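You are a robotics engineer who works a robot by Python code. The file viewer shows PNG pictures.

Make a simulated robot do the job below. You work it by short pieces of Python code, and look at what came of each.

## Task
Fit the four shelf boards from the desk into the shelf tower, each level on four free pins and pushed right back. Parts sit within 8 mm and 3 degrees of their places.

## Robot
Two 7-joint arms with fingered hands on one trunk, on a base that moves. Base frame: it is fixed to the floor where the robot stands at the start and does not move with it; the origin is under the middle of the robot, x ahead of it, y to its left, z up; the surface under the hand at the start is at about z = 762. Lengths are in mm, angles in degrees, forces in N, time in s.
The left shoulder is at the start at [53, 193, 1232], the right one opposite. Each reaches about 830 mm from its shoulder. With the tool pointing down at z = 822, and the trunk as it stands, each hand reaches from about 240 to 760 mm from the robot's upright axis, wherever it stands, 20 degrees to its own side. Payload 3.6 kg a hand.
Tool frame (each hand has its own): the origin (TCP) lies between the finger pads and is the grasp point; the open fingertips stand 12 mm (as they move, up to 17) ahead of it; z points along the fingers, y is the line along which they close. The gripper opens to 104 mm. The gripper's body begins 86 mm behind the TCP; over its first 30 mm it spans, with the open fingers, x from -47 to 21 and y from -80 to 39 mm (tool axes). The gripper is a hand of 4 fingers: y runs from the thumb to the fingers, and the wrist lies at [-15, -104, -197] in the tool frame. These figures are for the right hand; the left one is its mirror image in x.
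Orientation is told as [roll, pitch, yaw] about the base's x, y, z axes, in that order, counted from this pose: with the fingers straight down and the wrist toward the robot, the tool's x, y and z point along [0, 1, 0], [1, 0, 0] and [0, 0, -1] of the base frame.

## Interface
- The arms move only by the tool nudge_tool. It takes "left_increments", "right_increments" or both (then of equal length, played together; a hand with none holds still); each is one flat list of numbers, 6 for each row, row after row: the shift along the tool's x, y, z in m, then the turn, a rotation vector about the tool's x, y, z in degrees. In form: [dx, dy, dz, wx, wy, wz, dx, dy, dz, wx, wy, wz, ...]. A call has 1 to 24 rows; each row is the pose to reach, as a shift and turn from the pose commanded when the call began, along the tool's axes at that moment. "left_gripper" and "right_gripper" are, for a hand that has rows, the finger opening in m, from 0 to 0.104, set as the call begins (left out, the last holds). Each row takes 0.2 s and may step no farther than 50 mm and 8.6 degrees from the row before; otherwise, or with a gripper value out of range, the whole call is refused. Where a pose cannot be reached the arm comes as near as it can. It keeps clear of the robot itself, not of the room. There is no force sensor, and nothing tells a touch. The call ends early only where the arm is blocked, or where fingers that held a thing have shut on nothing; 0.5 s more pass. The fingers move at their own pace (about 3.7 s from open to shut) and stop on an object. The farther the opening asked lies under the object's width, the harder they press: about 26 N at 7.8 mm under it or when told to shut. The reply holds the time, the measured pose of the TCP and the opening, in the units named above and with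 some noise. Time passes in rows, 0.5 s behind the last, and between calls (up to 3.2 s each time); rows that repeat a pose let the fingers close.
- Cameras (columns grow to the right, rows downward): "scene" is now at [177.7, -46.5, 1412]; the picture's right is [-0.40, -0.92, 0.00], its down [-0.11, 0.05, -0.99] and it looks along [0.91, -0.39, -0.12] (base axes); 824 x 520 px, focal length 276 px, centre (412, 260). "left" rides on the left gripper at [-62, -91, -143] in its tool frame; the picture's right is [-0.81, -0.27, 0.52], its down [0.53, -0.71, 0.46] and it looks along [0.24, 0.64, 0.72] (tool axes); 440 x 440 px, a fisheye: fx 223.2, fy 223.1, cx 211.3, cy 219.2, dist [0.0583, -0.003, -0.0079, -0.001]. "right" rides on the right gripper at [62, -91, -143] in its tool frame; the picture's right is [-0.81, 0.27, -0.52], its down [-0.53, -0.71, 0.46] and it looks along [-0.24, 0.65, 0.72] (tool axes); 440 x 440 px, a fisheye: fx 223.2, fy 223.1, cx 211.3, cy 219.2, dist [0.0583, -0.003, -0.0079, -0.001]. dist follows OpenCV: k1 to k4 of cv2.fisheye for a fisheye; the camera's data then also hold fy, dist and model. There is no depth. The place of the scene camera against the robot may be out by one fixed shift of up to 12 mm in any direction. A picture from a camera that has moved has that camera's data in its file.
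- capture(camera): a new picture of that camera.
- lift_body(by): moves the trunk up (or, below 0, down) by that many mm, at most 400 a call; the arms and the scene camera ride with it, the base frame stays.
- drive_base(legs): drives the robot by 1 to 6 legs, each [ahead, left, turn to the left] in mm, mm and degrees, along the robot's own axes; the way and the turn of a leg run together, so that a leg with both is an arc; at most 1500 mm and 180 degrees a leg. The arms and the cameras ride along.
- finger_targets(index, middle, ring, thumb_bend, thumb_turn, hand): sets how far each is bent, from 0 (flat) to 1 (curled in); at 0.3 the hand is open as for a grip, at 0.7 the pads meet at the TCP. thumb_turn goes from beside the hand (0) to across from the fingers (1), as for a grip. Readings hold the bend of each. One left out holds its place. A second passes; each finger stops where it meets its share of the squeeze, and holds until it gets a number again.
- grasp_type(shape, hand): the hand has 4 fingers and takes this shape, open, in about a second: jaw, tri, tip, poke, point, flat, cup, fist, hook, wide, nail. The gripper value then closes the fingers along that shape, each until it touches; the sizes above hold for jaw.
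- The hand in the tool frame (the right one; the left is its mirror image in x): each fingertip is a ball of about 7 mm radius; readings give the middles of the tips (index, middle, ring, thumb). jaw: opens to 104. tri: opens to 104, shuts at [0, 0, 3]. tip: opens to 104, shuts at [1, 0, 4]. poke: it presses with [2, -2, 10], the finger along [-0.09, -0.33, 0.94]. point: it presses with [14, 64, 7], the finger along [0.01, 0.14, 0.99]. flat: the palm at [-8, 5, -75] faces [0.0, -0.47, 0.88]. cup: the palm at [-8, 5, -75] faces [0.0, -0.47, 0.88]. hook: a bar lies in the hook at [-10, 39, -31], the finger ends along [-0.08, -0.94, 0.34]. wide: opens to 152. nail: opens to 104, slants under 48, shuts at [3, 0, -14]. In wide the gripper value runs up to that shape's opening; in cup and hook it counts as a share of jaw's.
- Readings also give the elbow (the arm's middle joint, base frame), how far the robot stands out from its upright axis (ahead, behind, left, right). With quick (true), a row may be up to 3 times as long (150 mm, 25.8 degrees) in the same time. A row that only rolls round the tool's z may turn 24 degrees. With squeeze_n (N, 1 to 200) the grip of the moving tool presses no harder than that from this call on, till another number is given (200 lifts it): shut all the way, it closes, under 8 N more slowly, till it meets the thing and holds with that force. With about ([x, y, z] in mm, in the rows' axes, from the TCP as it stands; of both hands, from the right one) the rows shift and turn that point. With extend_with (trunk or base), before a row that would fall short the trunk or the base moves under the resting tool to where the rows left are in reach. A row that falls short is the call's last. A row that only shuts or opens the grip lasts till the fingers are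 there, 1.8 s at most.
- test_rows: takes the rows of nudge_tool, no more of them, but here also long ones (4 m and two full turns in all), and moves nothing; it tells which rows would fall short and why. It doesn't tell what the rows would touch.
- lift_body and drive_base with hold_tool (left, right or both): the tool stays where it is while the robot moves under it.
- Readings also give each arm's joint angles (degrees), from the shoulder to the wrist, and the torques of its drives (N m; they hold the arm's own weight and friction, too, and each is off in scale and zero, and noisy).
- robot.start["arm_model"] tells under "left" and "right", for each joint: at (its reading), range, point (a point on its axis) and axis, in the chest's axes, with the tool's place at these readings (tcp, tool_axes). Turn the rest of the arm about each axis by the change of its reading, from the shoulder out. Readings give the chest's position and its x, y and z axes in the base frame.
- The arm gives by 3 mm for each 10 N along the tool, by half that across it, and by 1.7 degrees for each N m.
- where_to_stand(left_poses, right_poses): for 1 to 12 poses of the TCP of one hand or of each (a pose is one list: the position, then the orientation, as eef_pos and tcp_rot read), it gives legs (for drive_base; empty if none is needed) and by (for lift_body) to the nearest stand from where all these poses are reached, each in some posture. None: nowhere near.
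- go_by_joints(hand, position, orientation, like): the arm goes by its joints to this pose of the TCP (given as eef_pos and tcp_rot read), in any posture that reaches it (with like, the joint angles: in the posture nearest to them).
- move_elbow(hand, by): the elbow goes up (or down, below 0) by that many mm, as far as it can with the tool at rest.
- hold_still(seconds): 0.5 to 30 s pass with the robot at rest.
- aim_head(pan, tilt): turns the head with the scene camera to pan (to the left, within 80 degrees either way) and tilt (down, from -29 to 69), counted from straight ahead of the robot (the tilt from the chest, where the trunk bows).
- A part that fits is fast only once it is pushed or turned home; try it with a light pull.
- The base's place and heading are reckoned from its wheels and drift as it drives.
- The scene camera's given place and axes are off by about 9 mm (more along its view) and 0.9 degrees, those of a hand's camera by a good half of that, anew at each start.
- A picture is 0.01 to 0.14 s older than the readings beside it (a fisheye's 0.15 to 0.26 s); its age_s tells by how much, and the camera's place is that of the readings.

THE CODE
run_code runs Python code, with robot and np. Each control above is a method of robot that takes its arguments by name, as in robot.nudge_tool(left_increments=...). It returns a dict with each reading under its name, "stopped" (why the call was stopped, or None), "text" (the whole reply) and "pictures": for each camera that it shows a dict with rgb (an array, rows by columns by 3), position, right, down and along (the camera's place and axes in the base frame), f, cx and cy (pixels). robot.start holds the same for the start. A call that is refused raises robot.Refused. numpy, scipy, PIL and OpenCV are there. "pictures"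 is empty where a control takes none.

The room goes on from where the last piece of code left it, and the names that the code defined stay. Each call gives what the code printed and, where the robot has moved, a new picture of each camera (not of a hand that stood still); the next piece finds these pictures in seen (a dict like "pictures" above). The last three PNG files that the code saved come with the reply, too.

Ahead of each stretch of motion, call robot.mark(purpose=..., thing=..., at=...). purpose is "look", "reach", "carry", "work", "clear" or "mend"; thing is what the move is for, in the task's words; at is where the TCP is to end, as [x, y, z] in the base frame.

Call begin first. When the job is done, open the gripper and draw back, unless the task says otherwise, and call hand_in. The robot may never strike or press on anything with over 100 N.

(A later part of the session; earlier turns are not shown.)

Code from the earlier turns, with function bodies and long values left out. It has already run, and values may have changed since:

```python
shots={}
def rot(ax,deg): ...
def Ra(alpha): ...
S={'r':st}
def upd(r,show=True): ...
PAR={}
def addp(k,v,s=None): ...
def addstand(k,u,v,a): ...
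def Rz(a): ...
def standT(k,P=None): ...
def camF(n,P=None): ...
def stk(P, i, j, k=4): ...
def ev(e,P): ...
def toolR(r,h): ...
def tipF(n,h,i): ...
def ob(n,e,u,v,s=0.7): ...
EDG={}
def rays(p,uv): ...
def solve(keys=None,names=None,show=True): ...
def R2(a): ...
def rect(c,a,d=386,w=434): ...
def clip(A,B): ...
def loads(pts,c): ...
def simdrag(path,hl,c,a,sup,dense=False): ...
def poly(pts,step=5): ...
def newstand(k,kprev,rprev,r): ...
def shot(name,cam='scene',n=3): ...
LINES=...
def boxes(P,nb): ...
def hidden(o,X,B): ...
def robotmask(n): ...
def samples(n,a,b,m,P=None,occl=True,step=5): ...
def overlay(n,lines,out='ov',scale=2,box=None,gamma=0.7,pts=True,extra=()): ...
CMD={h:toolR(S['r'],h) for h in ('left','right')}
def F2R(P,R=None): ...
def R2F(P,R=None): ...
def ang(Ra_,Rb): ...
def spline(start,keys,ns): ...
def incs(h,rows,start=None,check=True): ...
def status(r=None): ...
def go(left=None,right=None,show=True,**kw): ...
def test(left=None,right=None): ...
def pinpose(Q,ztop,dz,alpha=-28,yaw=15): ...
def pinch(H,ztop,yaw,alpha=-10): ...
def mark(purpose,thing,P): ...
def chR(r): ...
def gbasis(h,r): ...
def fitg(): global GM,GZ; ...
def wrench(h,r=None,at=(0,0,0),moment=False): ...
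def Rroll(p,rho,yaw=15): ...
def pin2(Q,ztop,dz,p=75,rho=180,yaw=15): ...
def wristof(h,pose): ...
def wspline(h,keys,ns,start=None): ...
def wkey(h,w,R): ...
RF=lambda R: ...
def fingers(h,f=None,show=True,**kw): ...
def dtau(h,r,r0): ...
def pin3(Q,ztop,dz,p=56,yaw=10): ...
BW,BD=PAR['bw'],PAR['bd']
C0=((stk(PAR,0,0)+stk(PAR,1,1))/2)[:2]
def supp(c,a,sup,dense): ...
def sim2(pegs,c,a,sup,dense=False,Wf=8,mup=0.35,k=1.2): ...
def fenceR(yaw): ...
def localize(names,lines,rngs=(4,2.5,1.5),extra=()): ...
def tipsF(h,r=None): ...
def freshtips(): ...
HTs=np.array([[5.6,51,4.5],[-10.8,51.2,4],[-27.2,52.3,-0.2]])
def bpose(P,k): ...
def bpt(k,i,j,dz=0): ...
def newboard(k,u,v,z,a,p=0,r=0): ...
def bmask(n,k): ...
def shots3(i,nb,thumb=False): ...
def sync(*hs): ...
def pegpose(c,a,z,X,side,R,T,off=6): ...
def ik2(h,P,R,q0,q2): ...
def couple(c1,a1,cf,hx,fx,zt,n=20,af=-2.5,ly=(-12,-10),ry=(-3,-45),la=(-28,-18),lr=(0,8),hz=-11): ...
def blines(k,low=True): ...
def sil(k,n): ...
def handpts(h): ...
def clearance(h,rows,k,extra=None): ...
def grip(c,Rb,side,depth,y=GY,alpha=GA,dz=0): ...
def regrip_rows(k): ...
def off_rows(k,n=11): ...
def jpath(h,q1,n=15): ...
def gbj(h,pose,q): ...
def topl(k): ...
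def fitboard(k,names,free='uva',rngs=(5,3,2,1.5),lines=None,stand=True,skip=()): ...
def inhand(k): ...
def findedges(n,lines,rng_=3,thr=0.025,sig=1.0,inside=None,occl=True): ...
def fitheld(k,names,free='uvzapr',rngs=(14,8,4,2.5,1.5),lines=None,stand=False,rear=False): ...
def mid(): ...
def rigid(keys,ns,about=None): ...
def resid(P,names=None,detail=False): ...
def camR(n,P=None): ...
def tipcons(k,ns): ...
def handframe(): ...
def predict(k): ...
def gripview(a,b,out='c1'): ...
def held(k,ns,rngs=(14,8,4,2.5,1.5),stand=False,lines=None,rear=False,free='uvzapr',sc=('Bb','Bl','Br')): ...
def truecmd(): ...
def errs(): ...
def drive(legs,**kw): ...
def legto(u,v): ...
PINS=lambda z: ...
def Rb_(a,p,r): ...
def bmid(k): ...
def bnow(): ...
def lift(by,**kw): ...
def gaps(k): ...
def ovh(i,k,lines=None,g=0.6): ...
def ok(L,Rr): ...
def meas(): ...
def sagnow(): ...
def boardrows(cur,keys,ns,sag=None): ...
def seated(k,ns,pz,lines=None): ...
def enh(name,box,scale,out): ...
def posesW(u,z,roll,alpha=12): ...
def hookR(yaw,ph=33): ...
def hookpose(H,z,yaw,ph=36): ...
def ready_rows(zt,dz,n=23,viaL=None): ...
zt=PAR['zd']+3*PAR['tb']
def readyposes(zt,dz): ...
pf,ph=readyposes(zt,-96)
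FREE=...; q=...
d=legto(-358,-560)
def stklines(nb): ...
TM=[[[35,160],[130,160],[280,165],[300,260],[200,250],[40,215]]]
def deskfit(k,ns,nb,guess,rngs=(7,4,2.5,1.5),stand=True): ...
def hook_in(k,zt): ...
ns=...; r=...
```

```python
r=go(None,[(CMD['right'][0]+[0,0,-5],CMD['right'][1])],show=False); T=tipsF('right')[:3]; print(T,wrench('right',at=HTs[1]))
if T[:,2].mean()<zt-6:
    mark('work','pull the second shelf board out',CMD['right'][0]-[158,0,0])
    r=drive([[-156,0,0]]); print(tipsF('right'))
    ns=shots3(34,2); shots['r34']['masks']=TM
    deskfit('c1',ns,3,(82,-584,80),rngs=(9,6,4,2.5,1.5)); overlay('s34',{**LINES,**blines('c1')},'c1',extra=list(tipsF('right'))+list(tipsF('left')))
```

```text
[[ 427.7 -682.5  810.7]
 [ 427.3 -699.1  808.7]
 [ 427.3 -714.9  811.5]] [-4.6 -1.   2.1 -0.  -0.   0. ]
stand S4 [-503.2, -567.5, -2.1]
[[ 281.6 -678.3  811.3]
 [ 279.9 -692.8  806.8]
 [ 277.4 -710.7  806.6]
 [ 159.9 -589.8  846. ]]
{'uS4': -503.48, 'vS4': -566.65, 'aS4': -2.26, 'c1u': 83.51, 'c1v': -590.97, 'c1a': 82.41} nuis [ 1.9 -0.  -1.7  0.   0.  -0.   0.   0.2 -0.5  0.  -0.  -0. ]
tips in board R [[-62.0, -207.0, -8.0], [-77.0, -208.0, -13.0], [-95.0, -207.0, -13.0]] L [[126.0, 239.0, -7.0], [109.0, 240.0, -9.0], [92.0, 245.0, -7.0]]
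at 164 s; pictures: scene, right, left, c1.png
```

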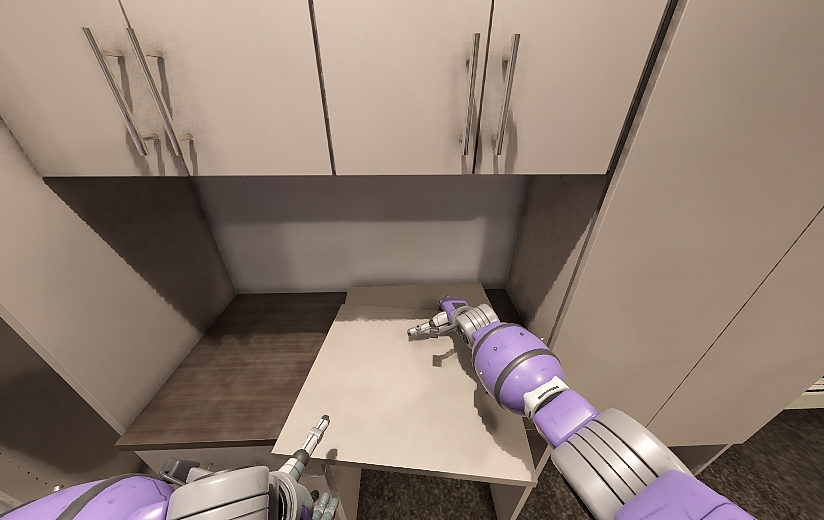

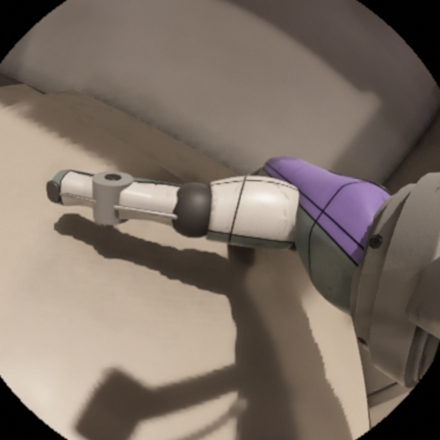

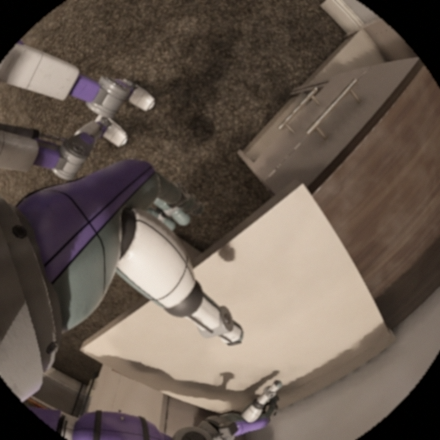

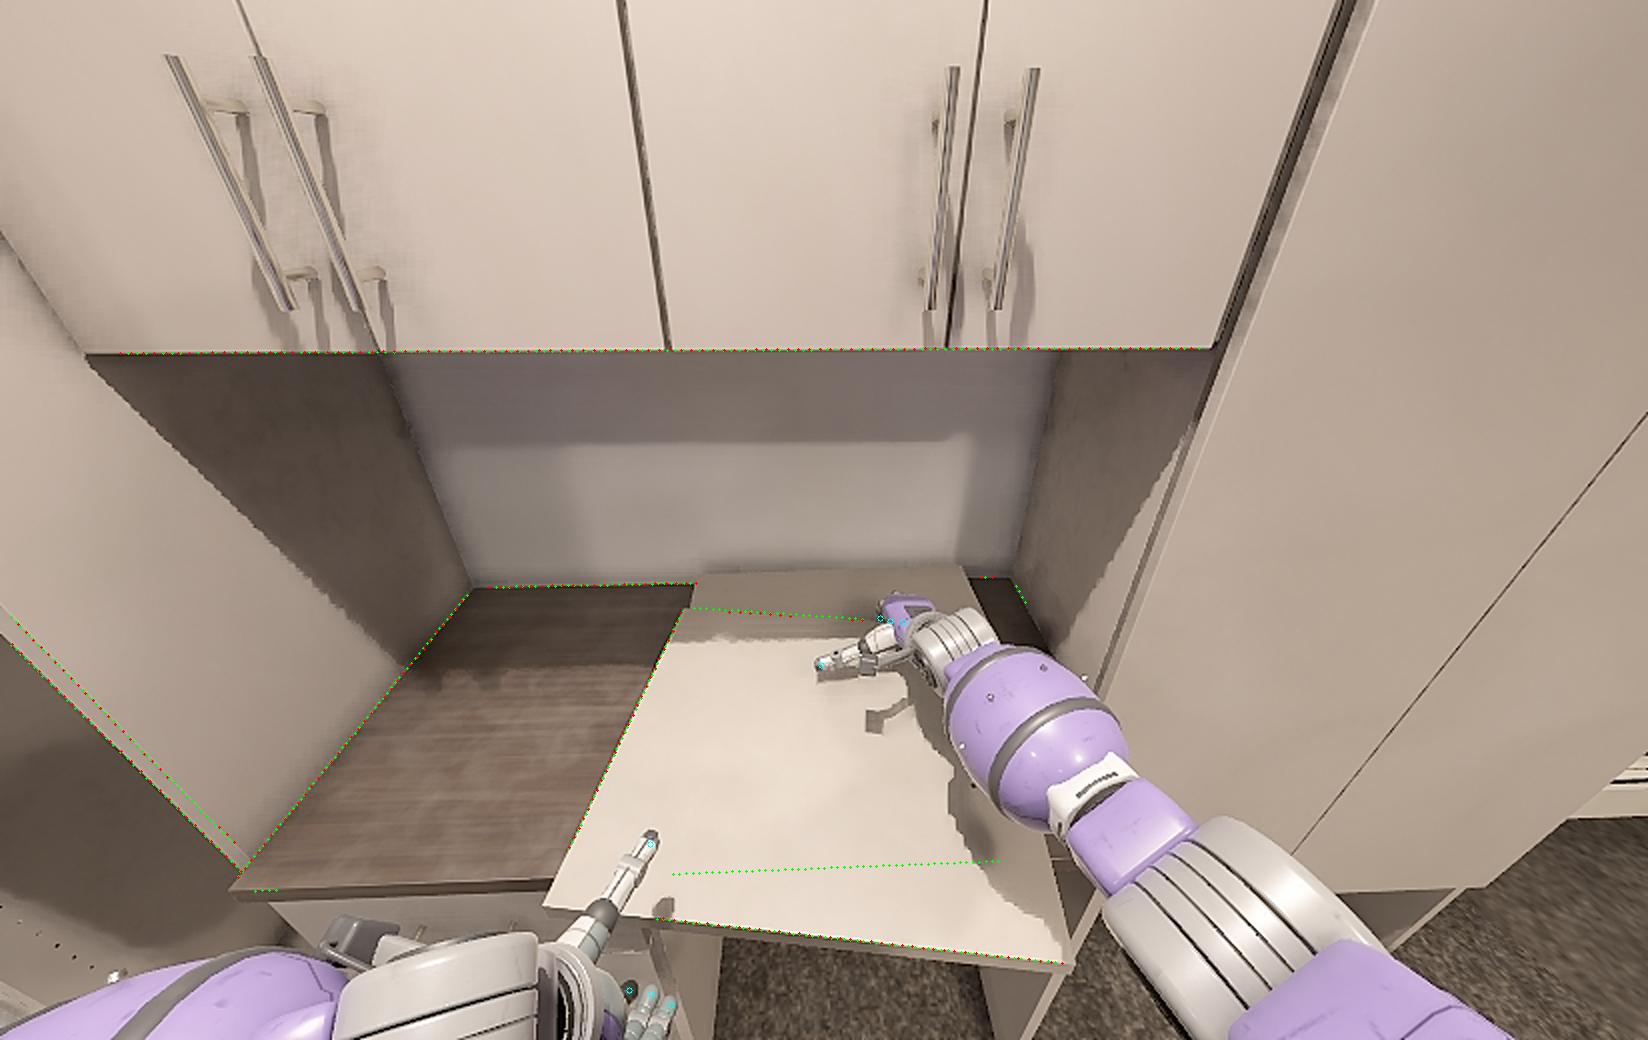

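```python
def turn_rows(k,zt,cf=(82,-592.),af=-4,hx=-80):
    CL,CR=couple(np.array([PAR[k+'u'],PAR[k+'v']]),PAR[k+'a'],np.array(cf),hx,(128,115),zt,n=19,af=af,ly=(-14,-10),ry=(-3,-45),hz=-10.5)
    return spline(CMD['left'],[CL[0]],[2])+CL[1:],spline(CMD['right'],[CR[0]],[2])+CR[1:]
L,Rr=turn_rows('c1',zt,af=-6)
if ok(L,Rr):
    mark('work','turn the second shelf board a quarter turn',Rr[-1][0])
    r=go(L,Rr)
    ns=shots3(35,2); shots['r35']['masks']=TM
    deskfit('c2',ns,3,(86,-590,-1),stand=False,rngs=(9,6,4,2.5,1.5)); overlay('s35',blines('c2'),'c1')
```

```text
t 168.6 stopped: None base [-172.1, -540.1, -13.8] chest [-133.1, -548.7, 1215.4]
  l F [ 234.7 -384.9  870. ] err [0.8 3.8 0.3] [ 0.9  0.3 -0.2] w 97.1 [0.32, 0.3, 0.32, 0.34, 0.97] 
      q [81.7, 26.7, -62.1, 61.7, 36.6, -57.2, -154.2] tau [17.51, -3.02, 5.07, 6.79, 0.78, 1.41, 0.28] 
      tips [[-5.2, 55.2, 4.4], [10.6, 59.2, 4.3], [26.0, 56.9, -0.1], [-0.4, -59.4, 2.2]]
  r F [ -44.9 -757.2  797.8] err [ 1.4 -6.   1.3] [-0.1 -0.4 -1.2] w 136.1 [0.35, 0.36, 0.36, 0.22, 0.21] 
      q [25.8, 12.5, -33.0, 110.2, -43.9, -86.1, 77.9] tau [5.4, -7.68, -2.65, 8.09, 1.11, 1.83, -0.14] 
      tips [[7.0, 53.0, 2.4], [-11.7, 52.7, 4.4], [-27.9, 52.4, 1.3], [99.3, -49.1, -57.8]]
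{'c2u': 84.24, 'c2v': -593.2, 'c2a': -0.39} nuis [ 2.7  1.2 -1.8 -0.  -0.1 -0.  -0.1  0.1 -2.3 -0.   0.4  0. ]
tips in board R [[-89.0, -197.0, -5.0], [-102.0, -210.0, -9.0], [-115.0, -221.0, -8.0]] L [[138.0, 225.0, -2.0], [134.0, 210.0, -8.0], [128.0, 195.0, -7.0]]
at 171 s; pictures: scene, right, left, c1.png
```

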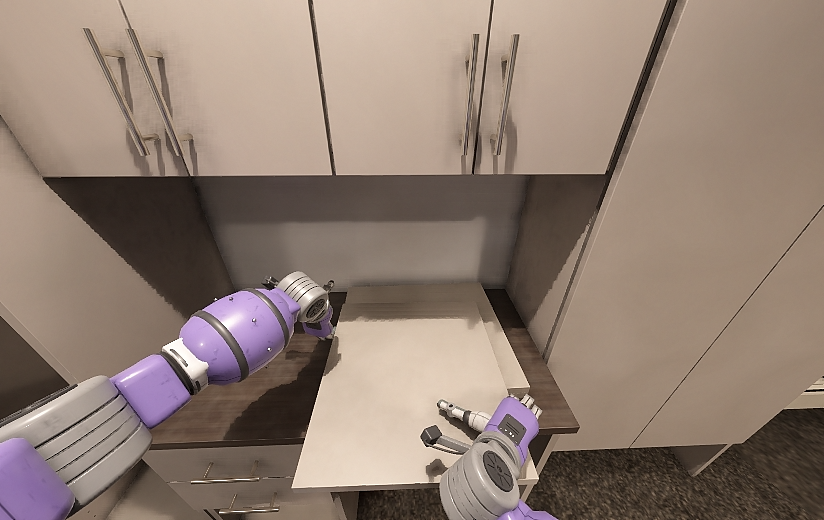

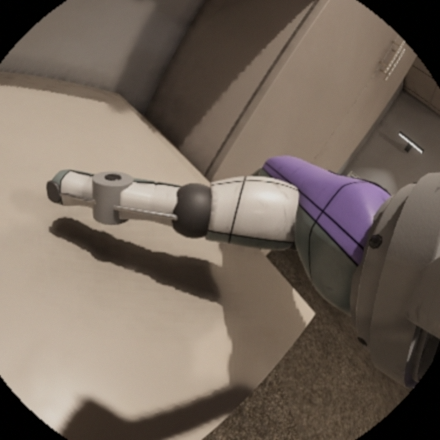

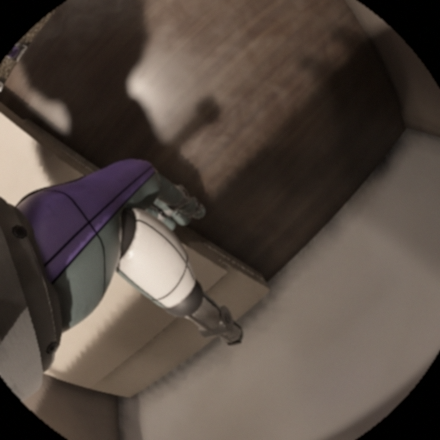

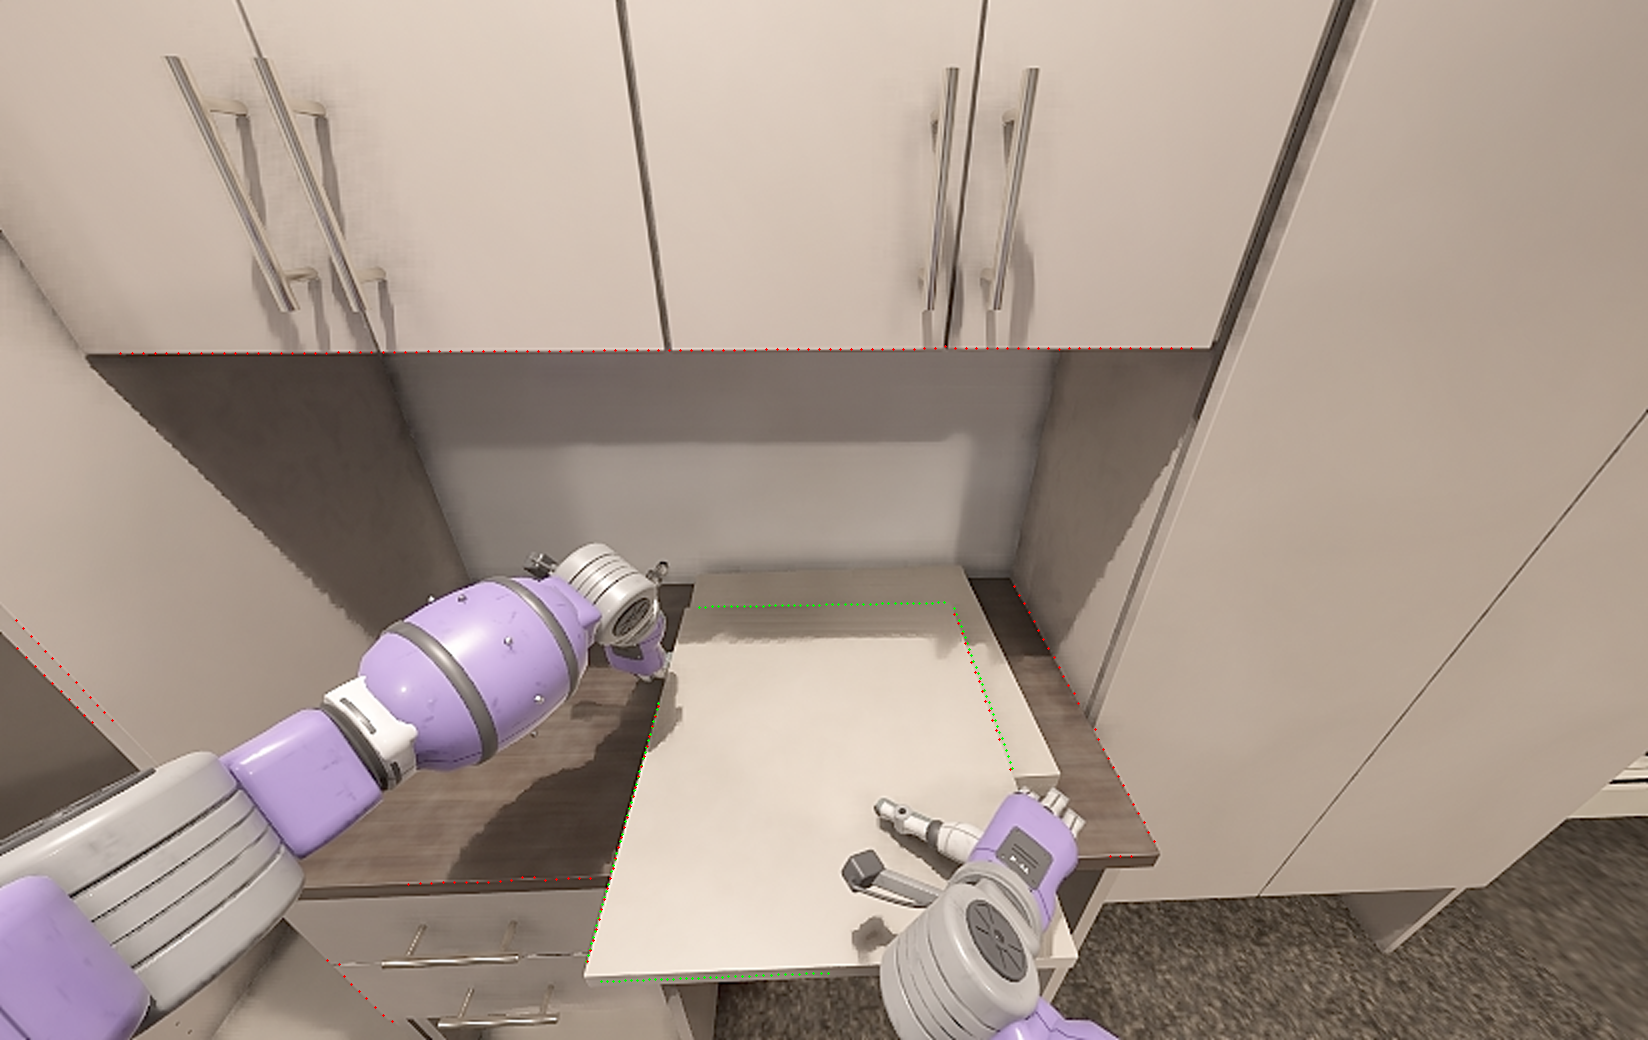

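```python
def deskclear(h,rows):
    hp=handpts(h)[2:]; out=[]; lo=np.array([PAR['ud'],PAR['vd'],PAR['zd']-22]); hi=np.array([440,-18,PAR['zd']]); lo2=np.array([-5,-2000,0]);hi2=np.array([440,PAR['vd'],2000])
    for P,R in rows:
        P,R=R2F(P,R); X=P+hp[:,:3]@R.T
        out.append(int(min((np.linalg.norm(np.maximum(np.maximum(a-X,X-b),0),axis=1)-hp[:,3]).min() for a,b in ((lo,hi),(lo2,hi2)))))
    return out
def off_rows(k,n=12):
    c,Rb=bpose(PAR,k); w0=wristof('right',CMD['right']); preR=grip(c,Rb,-1,45,265); preL=grip(c,Rb,1,45,262); w3=wristof('right',preR)
    Rr=wspline('right',[wkey('right',w0+[4,-16,66],CMD['right'][1]),wkey('right',[w3[0]+15,w3[1]-15,w0[2]+45],RF(Rroll(33,150,-5)))],[2,n-2])
    P0,R0_=CMD['left']
    L=spline(CMD['left'],[(P0+[-12,28,3],R0_),(np.array([preL[0][0]+45,preL[0][1],max(PAR['zd']+80,preL[0][2]+10)]),RF(Ra(2))),preL],[1,n-4,3])
    return L,Rr,preL,preR
def in_rows(k,start=None):
    c,Rb=bpose(PAR,k); preR=grip(c,Rb,-1,45,268); st_=start or CMD
    w0=wristof('right',st_['right']);w3=wristof('right',preR)
    Rr=wspline('right',[wkey('right',(w0+w3)/2+[0,-15,15],RF(Rroll(32,75,-3))),preR,grip(c,Rb,-1,56)],[10,9,4],st_['right'])
    L=spline(st_['left'],[grip(c,Rb,1,48,200),grip(c,Rb,1,56)],[13,10])
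    return L,Rr
PAR['c2u']=89
L,Rr,preL,preR=off_rows('c2'); L2,R2_=in_rows('c2',{'left':L[-1],'right':Rr[-1]})
print(clearance('left',L,'c2'),clearance('right',Rr,'c2'),deskclear('left',L),deskclear('right',Rr))
test((L+L2)[::-1][::2][::-1],(Rr+R2_)[::-1][::2][::-1])
```

```text
[12, 15, 17, 19, 21, 22, 22, 20, 19, 21, 27, 36] [-8, 12, 13, 13, 13, 12, 12, 21, 36, 51, 57, 63] [48, 45, 41, 36, 31, 24, 18, 16, 30, 35, 36, 41] [65, 86, 86, 86, 87, 89, 85, 81, 76, 72, 71, 77]
right hand would fall short: row 18 (row 18: the arm would meet the robot's body; short by 73.0 mm and 0.0 degrees; another posture of the arm reaches the last pose; with extend_with the robot looks for a place from which the rows are in reach)
left fingertips at the last pose, as now bent (base frame): [[280.0, -530.0, 756.0], [277.0, -547.0, 752.0], [270.0, -563.0, 751.0], [265.0, -533.0, 869.0]]
right fingertips at the last pose, as now bent (base frame): [[228.0, -776.0, 755.0], [231.0, -760.0, 758.0], [232.0, -742.0, 758.0], [137.0, -853.0, 852.0]]
at 174 s; pictures: scene
```

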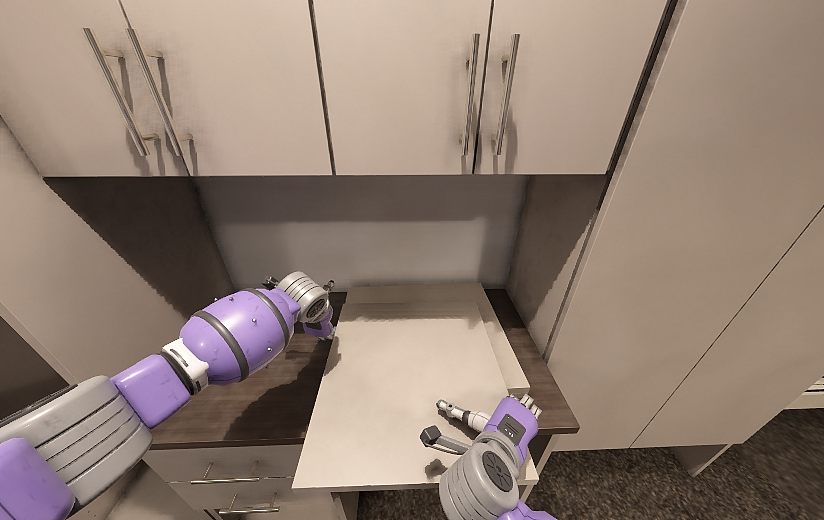

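```python
mark('reach','front edge of the second shelf board',grip(*bpose(PAR,'c2'),-1,80)[0])
r=go(L,Rr,left_gripper=0.056,right_gripper=0.056); FREE+=[('left',r),('right',r)]
ns=shots3(36,2); newboard('c3',89,PAR['c2v'],zt,PAR['c2a']); fitboard('c3',ns,stand=False,rngs=(3,2,1.5))
overlay('s36',{**blines('c3'),'x':sil('c3','s36')['Bf']},'c1',4,(280,280,570,510),pts=False)
sync(); L,Rr=in_rows('c3'); print(clearance('right',Rr,'c3'),deskclear('right',Rr),ok(L,Rr))
```

```text
t 177.1 stopped: None base [-172.1, -540.0, -13.8] chest [-132.7, -548.2, 1215.1]
  l F [ -83.3 -330.8  808. ] err [-0.4 -0.8 -1.9] [-0.   0.2  0.2] w 56.3 [0.49, 0.48, 0.48, 0.49, 1.0] 
      q [21.2, 58.4, -56.1, 120.3, -39.2, -55.7, -83.2] tau [4.69, 6.6, 3.84, 5.22, -0.6, -0.21, 0.09] 
      tips [[-5.6, 34.7, 3.9], [11.2, 35.2, 3.5], [28.2, 35.6, 0.1], [0.3, -36.5, 2.9]]
  r F [-116.4 -873.3  835.4] err [-0.6  1.6 -1.4] [-0.1 -0.3 -0. ] w 55.8 [0.48, 0.48, 0.48, 0.49, 1.0] 
      q [4.8, 67.0, -23.2, 132.5, -15.6, -50.8, 50.4] tau [4.33, 11.65, 3.8, 5.59, -0.48, 0.18, 0.05] 
      tips [[5.7, 35.3, 4.3], [-10.5, 34.7, 3.8], [-27.1, 34.9, 0.4], [0.1, -36.2, 2.5]]
cost 28 n 185 c3u 87.21±0.27, c3v -591.67±0.30, c3a -0.72±0.10
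[62, 59, 56, 53, 52, 49, 43, 38, 33, 30, 28, 27, 28, 31, 33, 36, 39, 40, 41, 27, 6, 2, 0] [77, 76, 75, 75, 76, 76, 77, 76, 74, 72, 70, 67, 63, 59, 56, 53, 51, 49, 47, 46, 43, 39, 35] True
at 177 s; pictures: scene, right, left, c1.png
```

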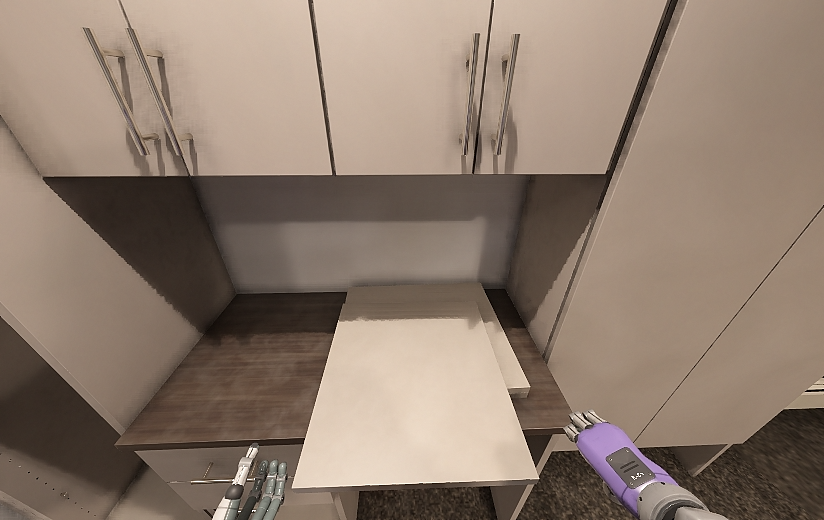

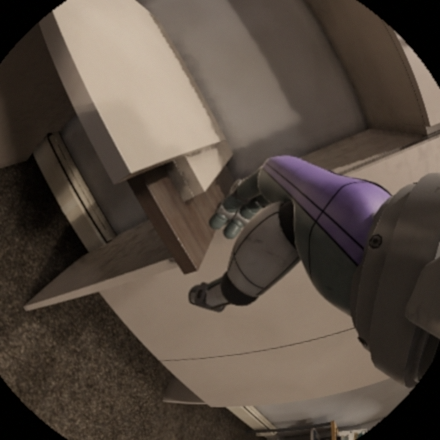

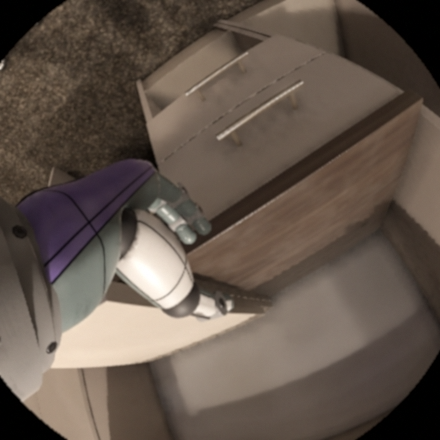

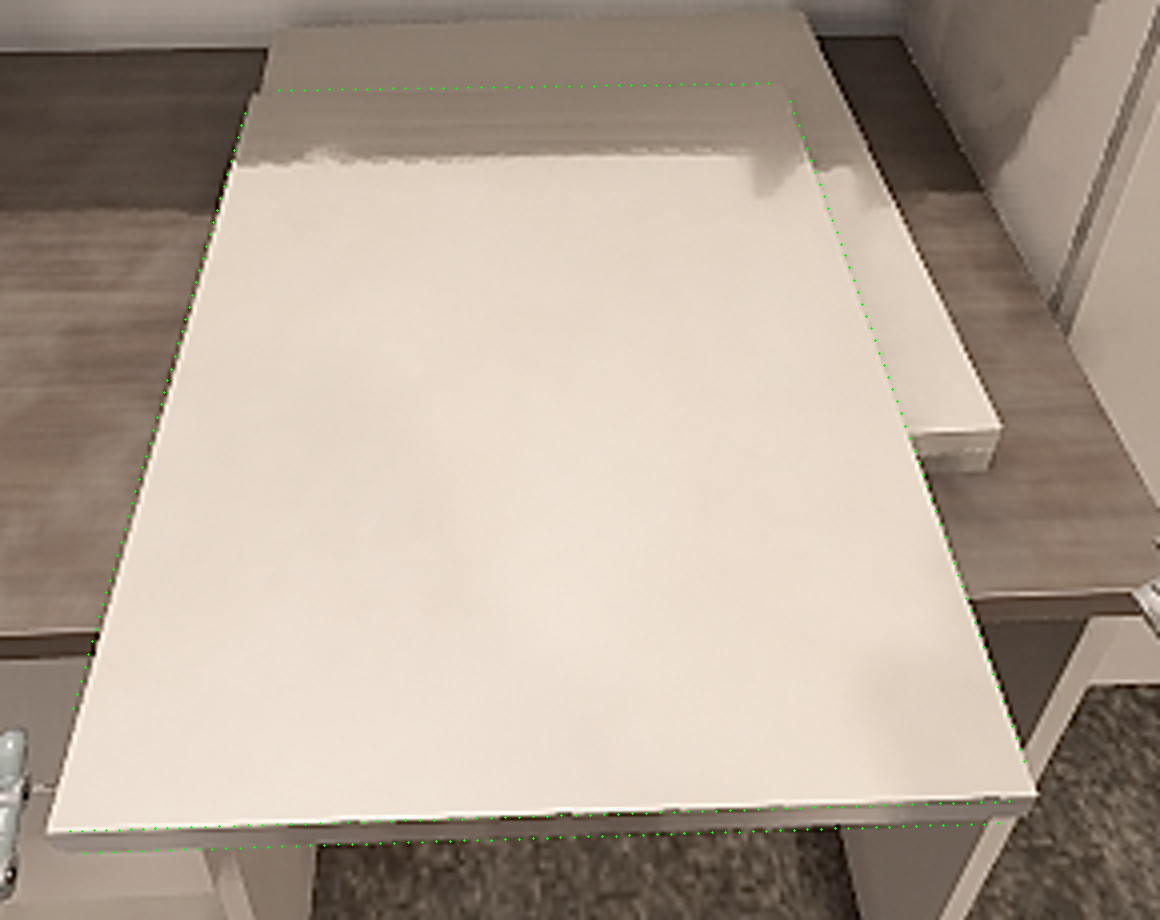

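```python
r=go(L,Rr); FREE+=[('left',r),('right',r)]
def close_on(k):
    c,Rb=bpose(PAR,k); sync()
    L=spline(CMD['left'],[grip(c,Rb,1,80.5)],[3]); Rr=spline(CMD['right'],[grip(c,Rb,-1,80.5)],[3])
    if not ok(L,Rr): return False
    r=go(L+L[-1:]*3,Rr+Rr[-1:]*3,left_gripper=0.014,right_gripper=0.014); print(wrench('left',moment=True),wrench('right',moment=True)); return True
if not r['stopped'] and close_on('c3'):
    ns=shots3(37,2); gripview(20,37)
```

```text
t 182.2 stopped: None base [-172.1, -540.0, -13.8] chest [-132.5, -547.1, 1216.0]
  l F [ -72.  -469.9  810.8] err [ 1.9 -0.2  0.9] [ 0.  -0.3 -0.2] w 56.3 [0.49, 0.48, 0.48, 0.49, 1.0] 
      q [27.9, 34.3, -61.9, 116.5, -39.6, -68.1, -99.9] tau [5.16, 2.52, 2.95, 6.37, -0.71, 0.15, 0.11] 
      tips [[-5.6, 34.7, 3.9], [11.2, 35.2, 3.5], [28.2, 35.6, 0.1], [0.3, -36.5, 2.9]]
  r F [ -72.7 -711.8  813.3] err [ 4.3 -2.   3.4] [ 0.1  0.3 -0.1] w 55.8 [0.48, 0.48, 0.48, 0.49, 1.0] 
      q [35.3, 41.3, -68.5, 117.6, -34.6, -66.8, -95.1] tau [5.93, 5.48, 2.99, 6.45, -0.67, 0.18, -0.07] 
      tips [[5.7, 35.3, 4.3], [-10.5, 34.7, 3.8], [-27.1, 34.9, 0.4], [0.1, -36.2, 2.5]]
t 183.9 stopped: None base [-172.1, -540.0, -13.8] chest [-132.4, -548.7, 1216.2]
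  l F [ -53.3 -471.   810.2] err [-3.8 -1.2  0.3] [0.1 0.6 0.1] w 16.9 [0.64, 0.64, 0.65, 0.63, 1.0] 
      q [30.6, 33.4, -60.8, 114.5, -35.5, -67.4, -101.8] tau [8.54, 1.66, 4.85, 7.11, -1.65, 0.13, 0.17] 
      tips [[-6.3, 14.7, 4.3], [10.8, 14.8, 4.0], [27.6, 14.6, -0.5], [-0.1, -15.1, 1.4]]
  r F [ -57.5 -708.2  809.8] err [-5.1  1.6 -0.1] [-0.3  0.5  0.2] w 18.7 [0.66, 0.65, 0.65, 0.62, 1.0] 
      q [37.3, 39.8, -67.9, 114.9, -32.5, -65.6, -96.4] tau [6.84, 4.23, 3.13, 5.12, -0.4, 0.32, 0.11] 
      tips [[6.1, 14.2, 3.7], [-10.4, 14.9, 3.1], [-27.3, 14.3, 0.0], [0.2, -15.4, 1.8]]
[-3.2  0.1 -4.   0.  -0.1 -0.3] [-5.6 -1.9  3.5  0.  -0.   0.3]
at 184 s; pictures: scene, right, left, c1.png
```

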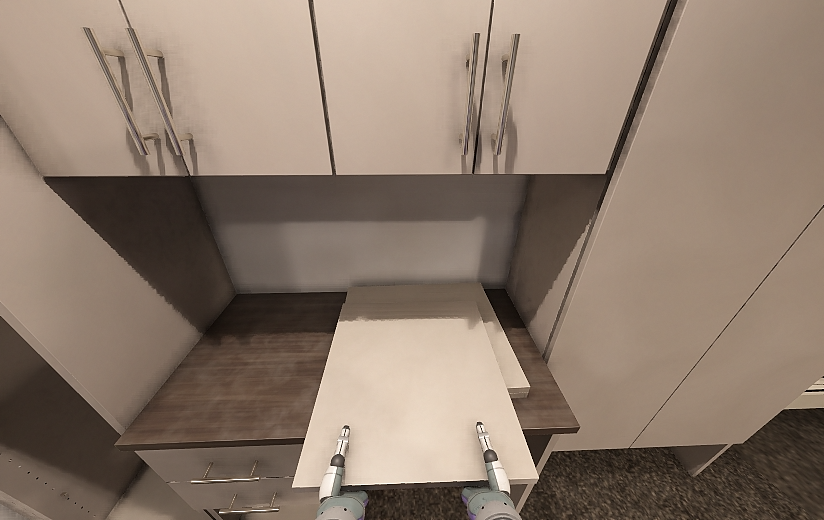

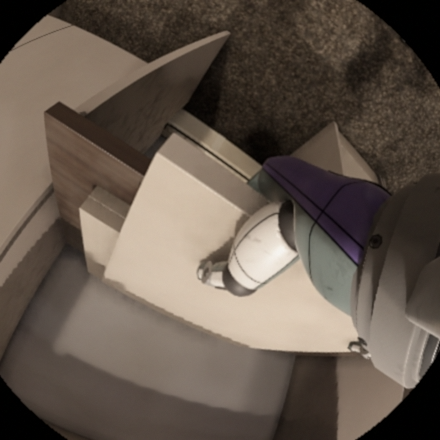

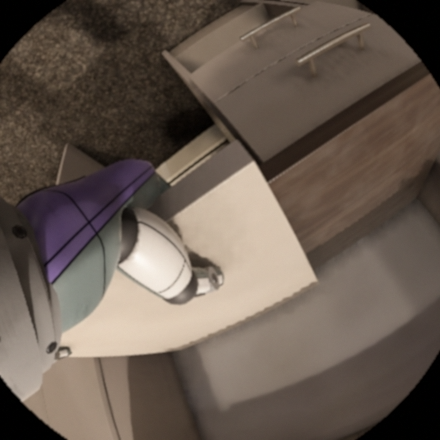

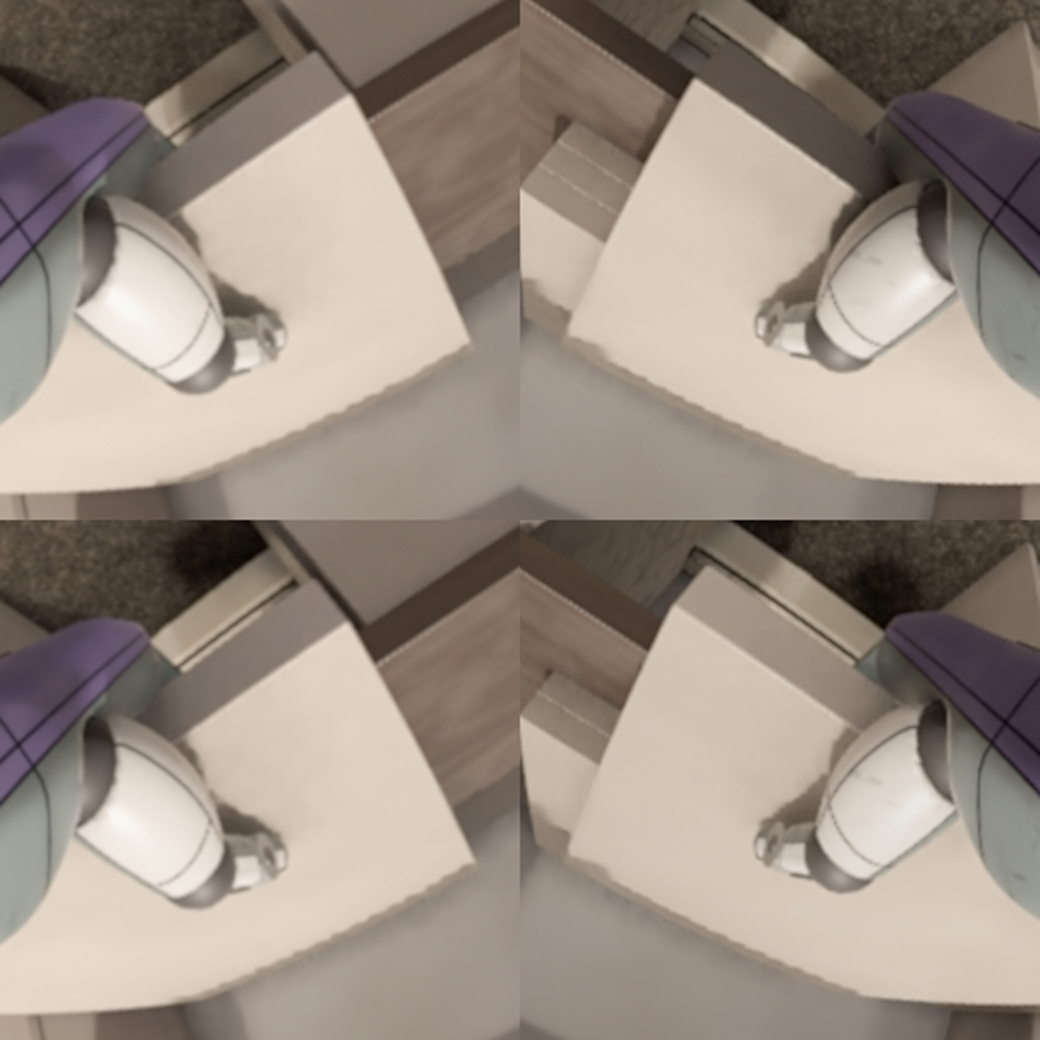

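```python
mark('carry','second shelf board to the lowest pins',F2R([84,195,380]))
def lift_board(k,ztcp):
    m=mid(); yaw=PAR[k+'a']-PAR['a'+S['stand']]
    L,Rr=rigid([([0,0,20],rot('y',-10.5)),([8,-m[1],ztcp-m[2]],rot('x',-17)@Rz(-yaw-1.5)@rot('y',-10.5))],[5,7])
    if ok(L,Rr): return go(L,Rr)
r=lift_board('c3',905)
ns=shots3(38,2); predict('c4'); held('c4',ns,rear=True); gripview(22,38)
```

```text
t 186.9 stopped: None base [-172.1, -540.0, -13.8] chest [-129.9, -549.2, 1215.4]
  l F [ -37.8 -470.2  866.3] err [-2.7  0.2 -3.1] [ 0.8  2.9 -0.5] w 19.8 [0.59, 0.59, 0.61, 0.64, 1.0] 
      q [29.9, 38.7, -57.3, 120.8, -39.4, -56.6, -86.7] tau [12.79, 2.67, 8.59, 10.39, -3.84, 0.45, 0.1] 
      tips [[-6.6, 20.3, 4.7], [11.0, 19.5, 4.2], [28.0, 19.5, -0.1], [-0.7, -9.9, 1.0]]
  r F [ -50.6 -699.   935.8] err [-0.2  0.1 -4.8] [-0.7  2.5 -0.7] w 22.2 [0.6, 0.6, 0.61, 0.63, 1.0] 
      q [40.9, 35.5, -66.1, 129.3, -38.1, -87.4, -122.2] tau [11.76, 2.36, 5.28, 12.37, -3.98, 1.28, 0.33] 
      tips [[4.1, 19.8, 3.5], [-12.1, 20.7, 4.3], [-27.0, 18.5, -0.1], [-0.6, -10.4, -0.6]]
{'c4u': 100.63, 'c4v': -590.38, 'c4z': 911.7, 'c4a': -2.96, 'c4p': -2.1, 'c4r': -17.41} nuis [ 2.9  3.3 -0.9  0.1 -0.4  0.1  3.9  0.4  1.2 -0.1  0.1  0.1]
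  left TCP in board [ 75.5 123.2  -4.4] alpha 11.7
  right TCP in board [  78.1 -119.7   -5.6] alpha 12.1
at 187 s; pictures: scene, right, left, c1.png
```

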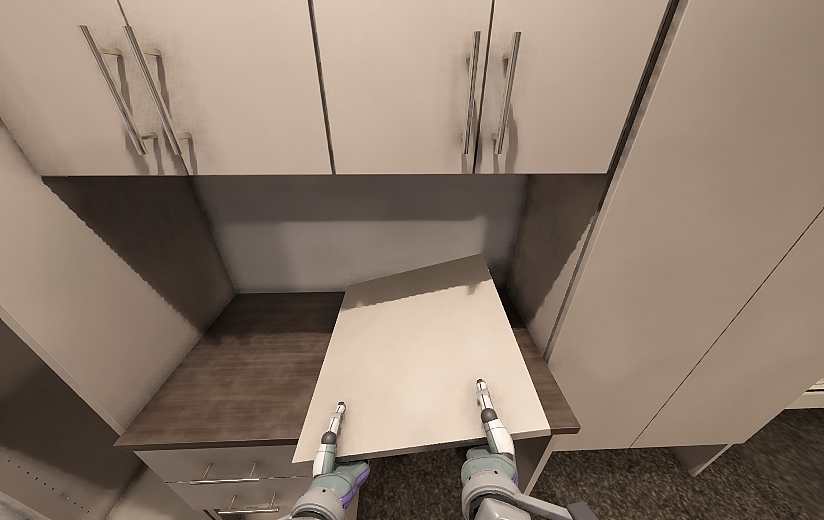

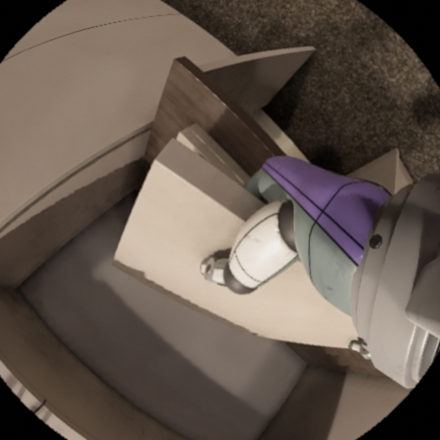

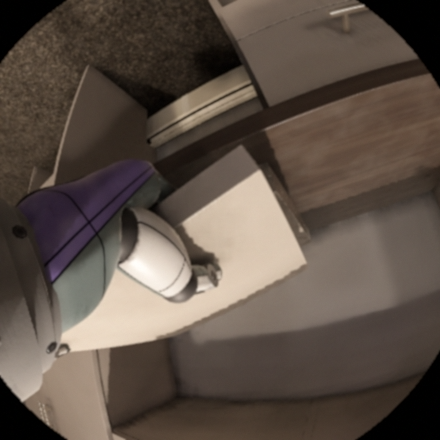

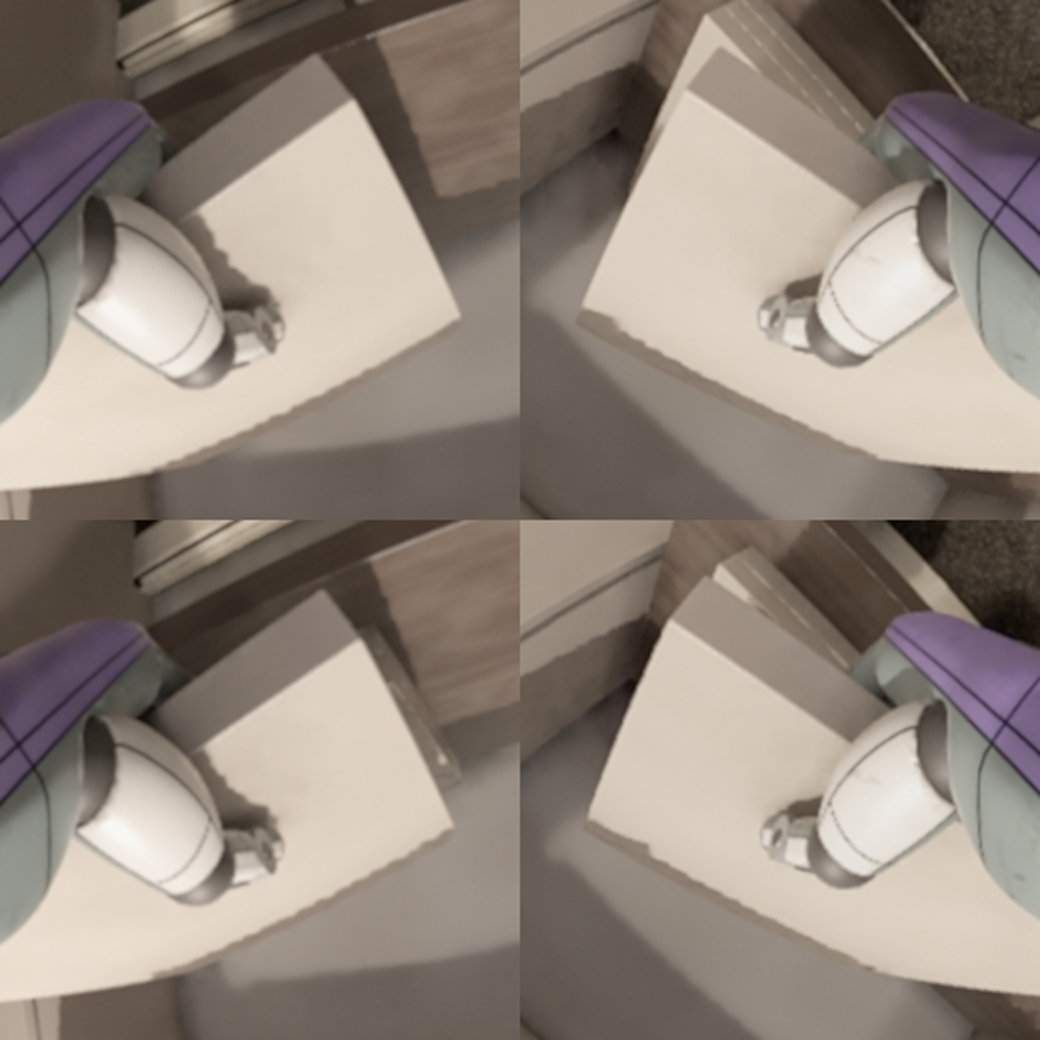

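```python
SAG=sagnow()
def slip(a,b):
    out=[]
    for c,(x0,y0,x1,y1) in (('l',(195,120,290,215)),('r',(130,115,235,205))):
        m=[]
        for i in (a,b):
            n=c+str(i); e=[uv for (A,B),uv,s in EDG[n] if callable(A)]
            m.append(e)
        out.append(m)
    return out
r=drive([[-190,10,0]]); ns=shots3(39,2); predict('c5'); held('c5',ns,rear=True,stand=True); gripview(38,39)
print(S['r']['left_fingertips'],S['r']['right_fingertips'])
```

```text
stand S5 [-690.2, -545.5, -2.4]
{'uS5': -689.2, 'vS5': -550.31, 'aS5': -2.15, 'c5u': -80.99, 'c5v': -574.57, 'c5z': 912.0, 'c5a': -2.45, 'c5p': -2.63, 'c5r': -17.0} nuis [ 2.7  0.6 -0.8  0.2 -0.  -0.1  2.   0.6 -0.6  0.1  0.2  0.2]
  left TCP in board [ 75.2 121.   -5.4] alpha 11.2
  right TCP in board [  73.7 -116.9   -5.4] alpha 11.5
[[-5.1, 20.3, 4.3], [11.0, 19.5, 4.2], [28.0, 19.5, -0.1], [-1.5, -11.8, 1.4]] [[4.8, 19.6, 4.4], [-12.1, 20.7, 4.3], [-27.0, 18.5, -0.1], [-1.7, -10.3, 0.5]]
at 189 s; pictures: scene, right, left, c1.png
```

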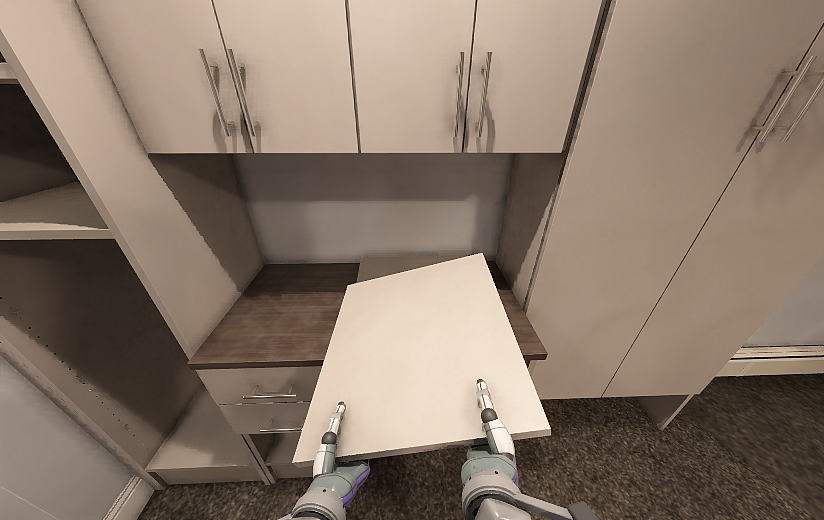

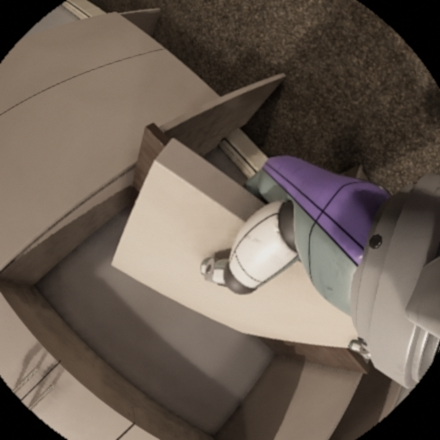

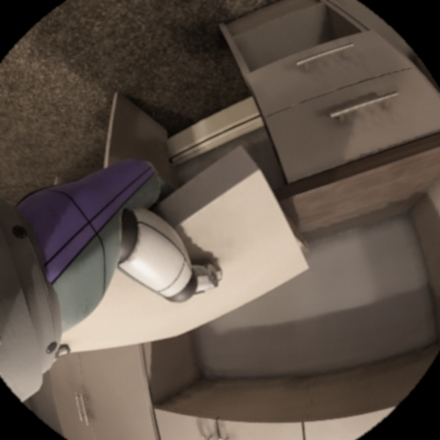

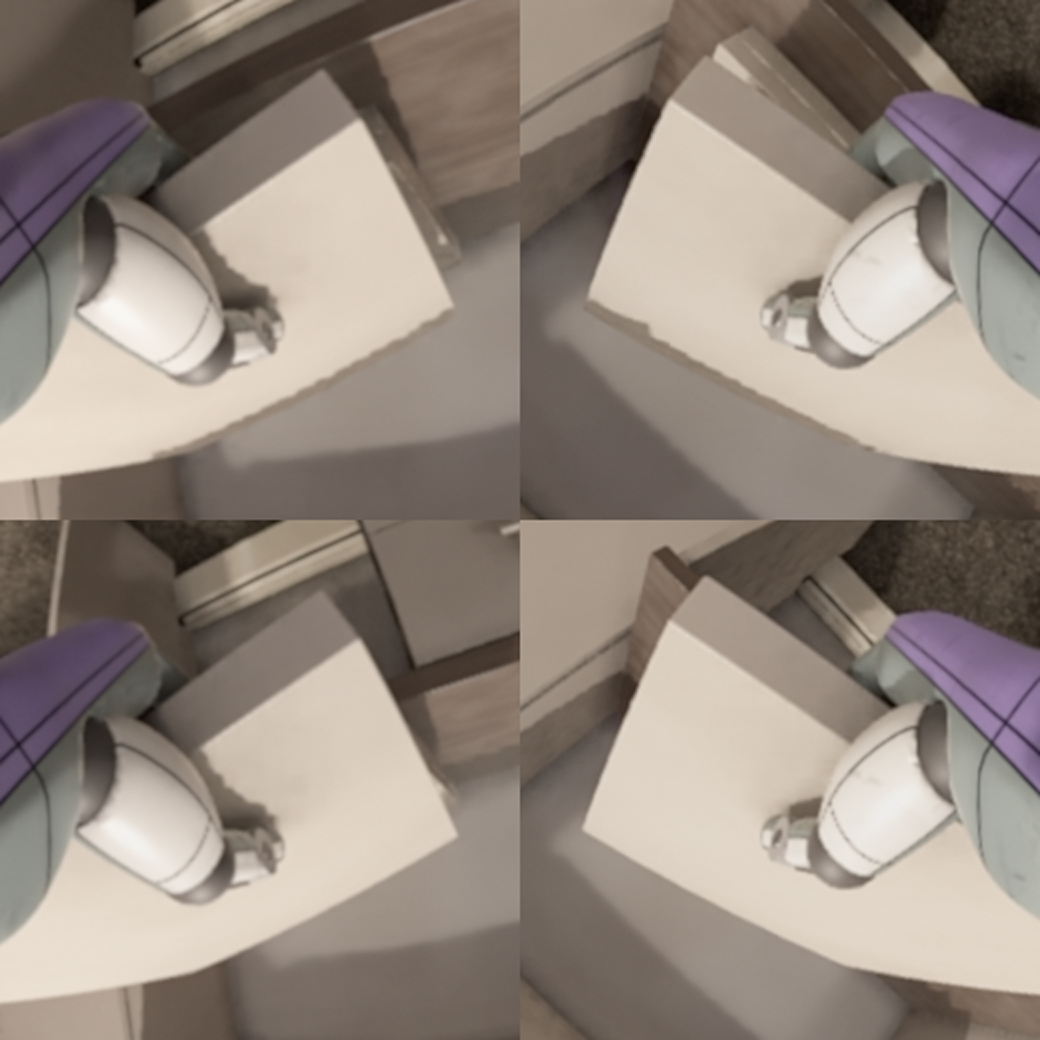

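```python
def to_tower(u=-885,v=190,first=280):
    a=PAR['a'+S['stand']]; o,B=standT(S['stand']); d1=Rz(-a/2)@np.array([u-o[0],first,0])
    return drive([[d1[0],d1[1],-a+0.4],[0,(v-o[1]-first)*0.985,0.4]])
r=to_tower(); ns=shots3(40,2); predict('c6'); held('c6',ns,rear=True,stand=True); gaps('c6'); gripview(39,40)
for nm,ps in (('start',[posesW(-400,367+105,-18,14)]),('s+250',[posesW(-400,367+105,-18,14),posesW(-150,367+105,-18,14)]),('s+300',[posesW(-400,367+105,-18,14),posesW(-100,367+105,-18,14)])):
    print(nm,robot.where_to_stand(left_poses=[p['left'] for p in ps],right_poses=[p['right'] for p in ps])['text'].replace('\n',' | '))
```

```text
stand S6 [-906.4, 166.1, 2.9]
{'uS6': -903.63, 'vS6': 171.15, 'aS6': 2.23, 'c6u': -292.63, 'c6v': 190.23, 'c6z': 901.52, 'c6a': 1.3, 'c6p': 0.12, 'c6r': -17.81} nuis [ 0.4  1.8 -3.5  0.   0.1  0.2  3.3 -1.3 -2.5 -0.1  0.2  0.3]
  left TCP in board [ 73.4 121.7  -4.8] alpha 11.0
  right TCP in board [  74.8 -119.8   -5. ] alpha 11.5
 rear: u -78.2/-69.6  gap left 10.3 right 5.0  underside z 823.2/941.5
 front: u -515.4/-506.9  gap left 20.2 right -4.9  underside z 824.1/942.4
start legs: [] | by: -300.0
s+250 legs: [] | by: -400.0
s+300 legs: [[75.0, 0.0, 0.0], [0.0, 0.0, -15.0]] | by: -400.0
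at 196 s; pictures: scene, right, left, c1.png
```

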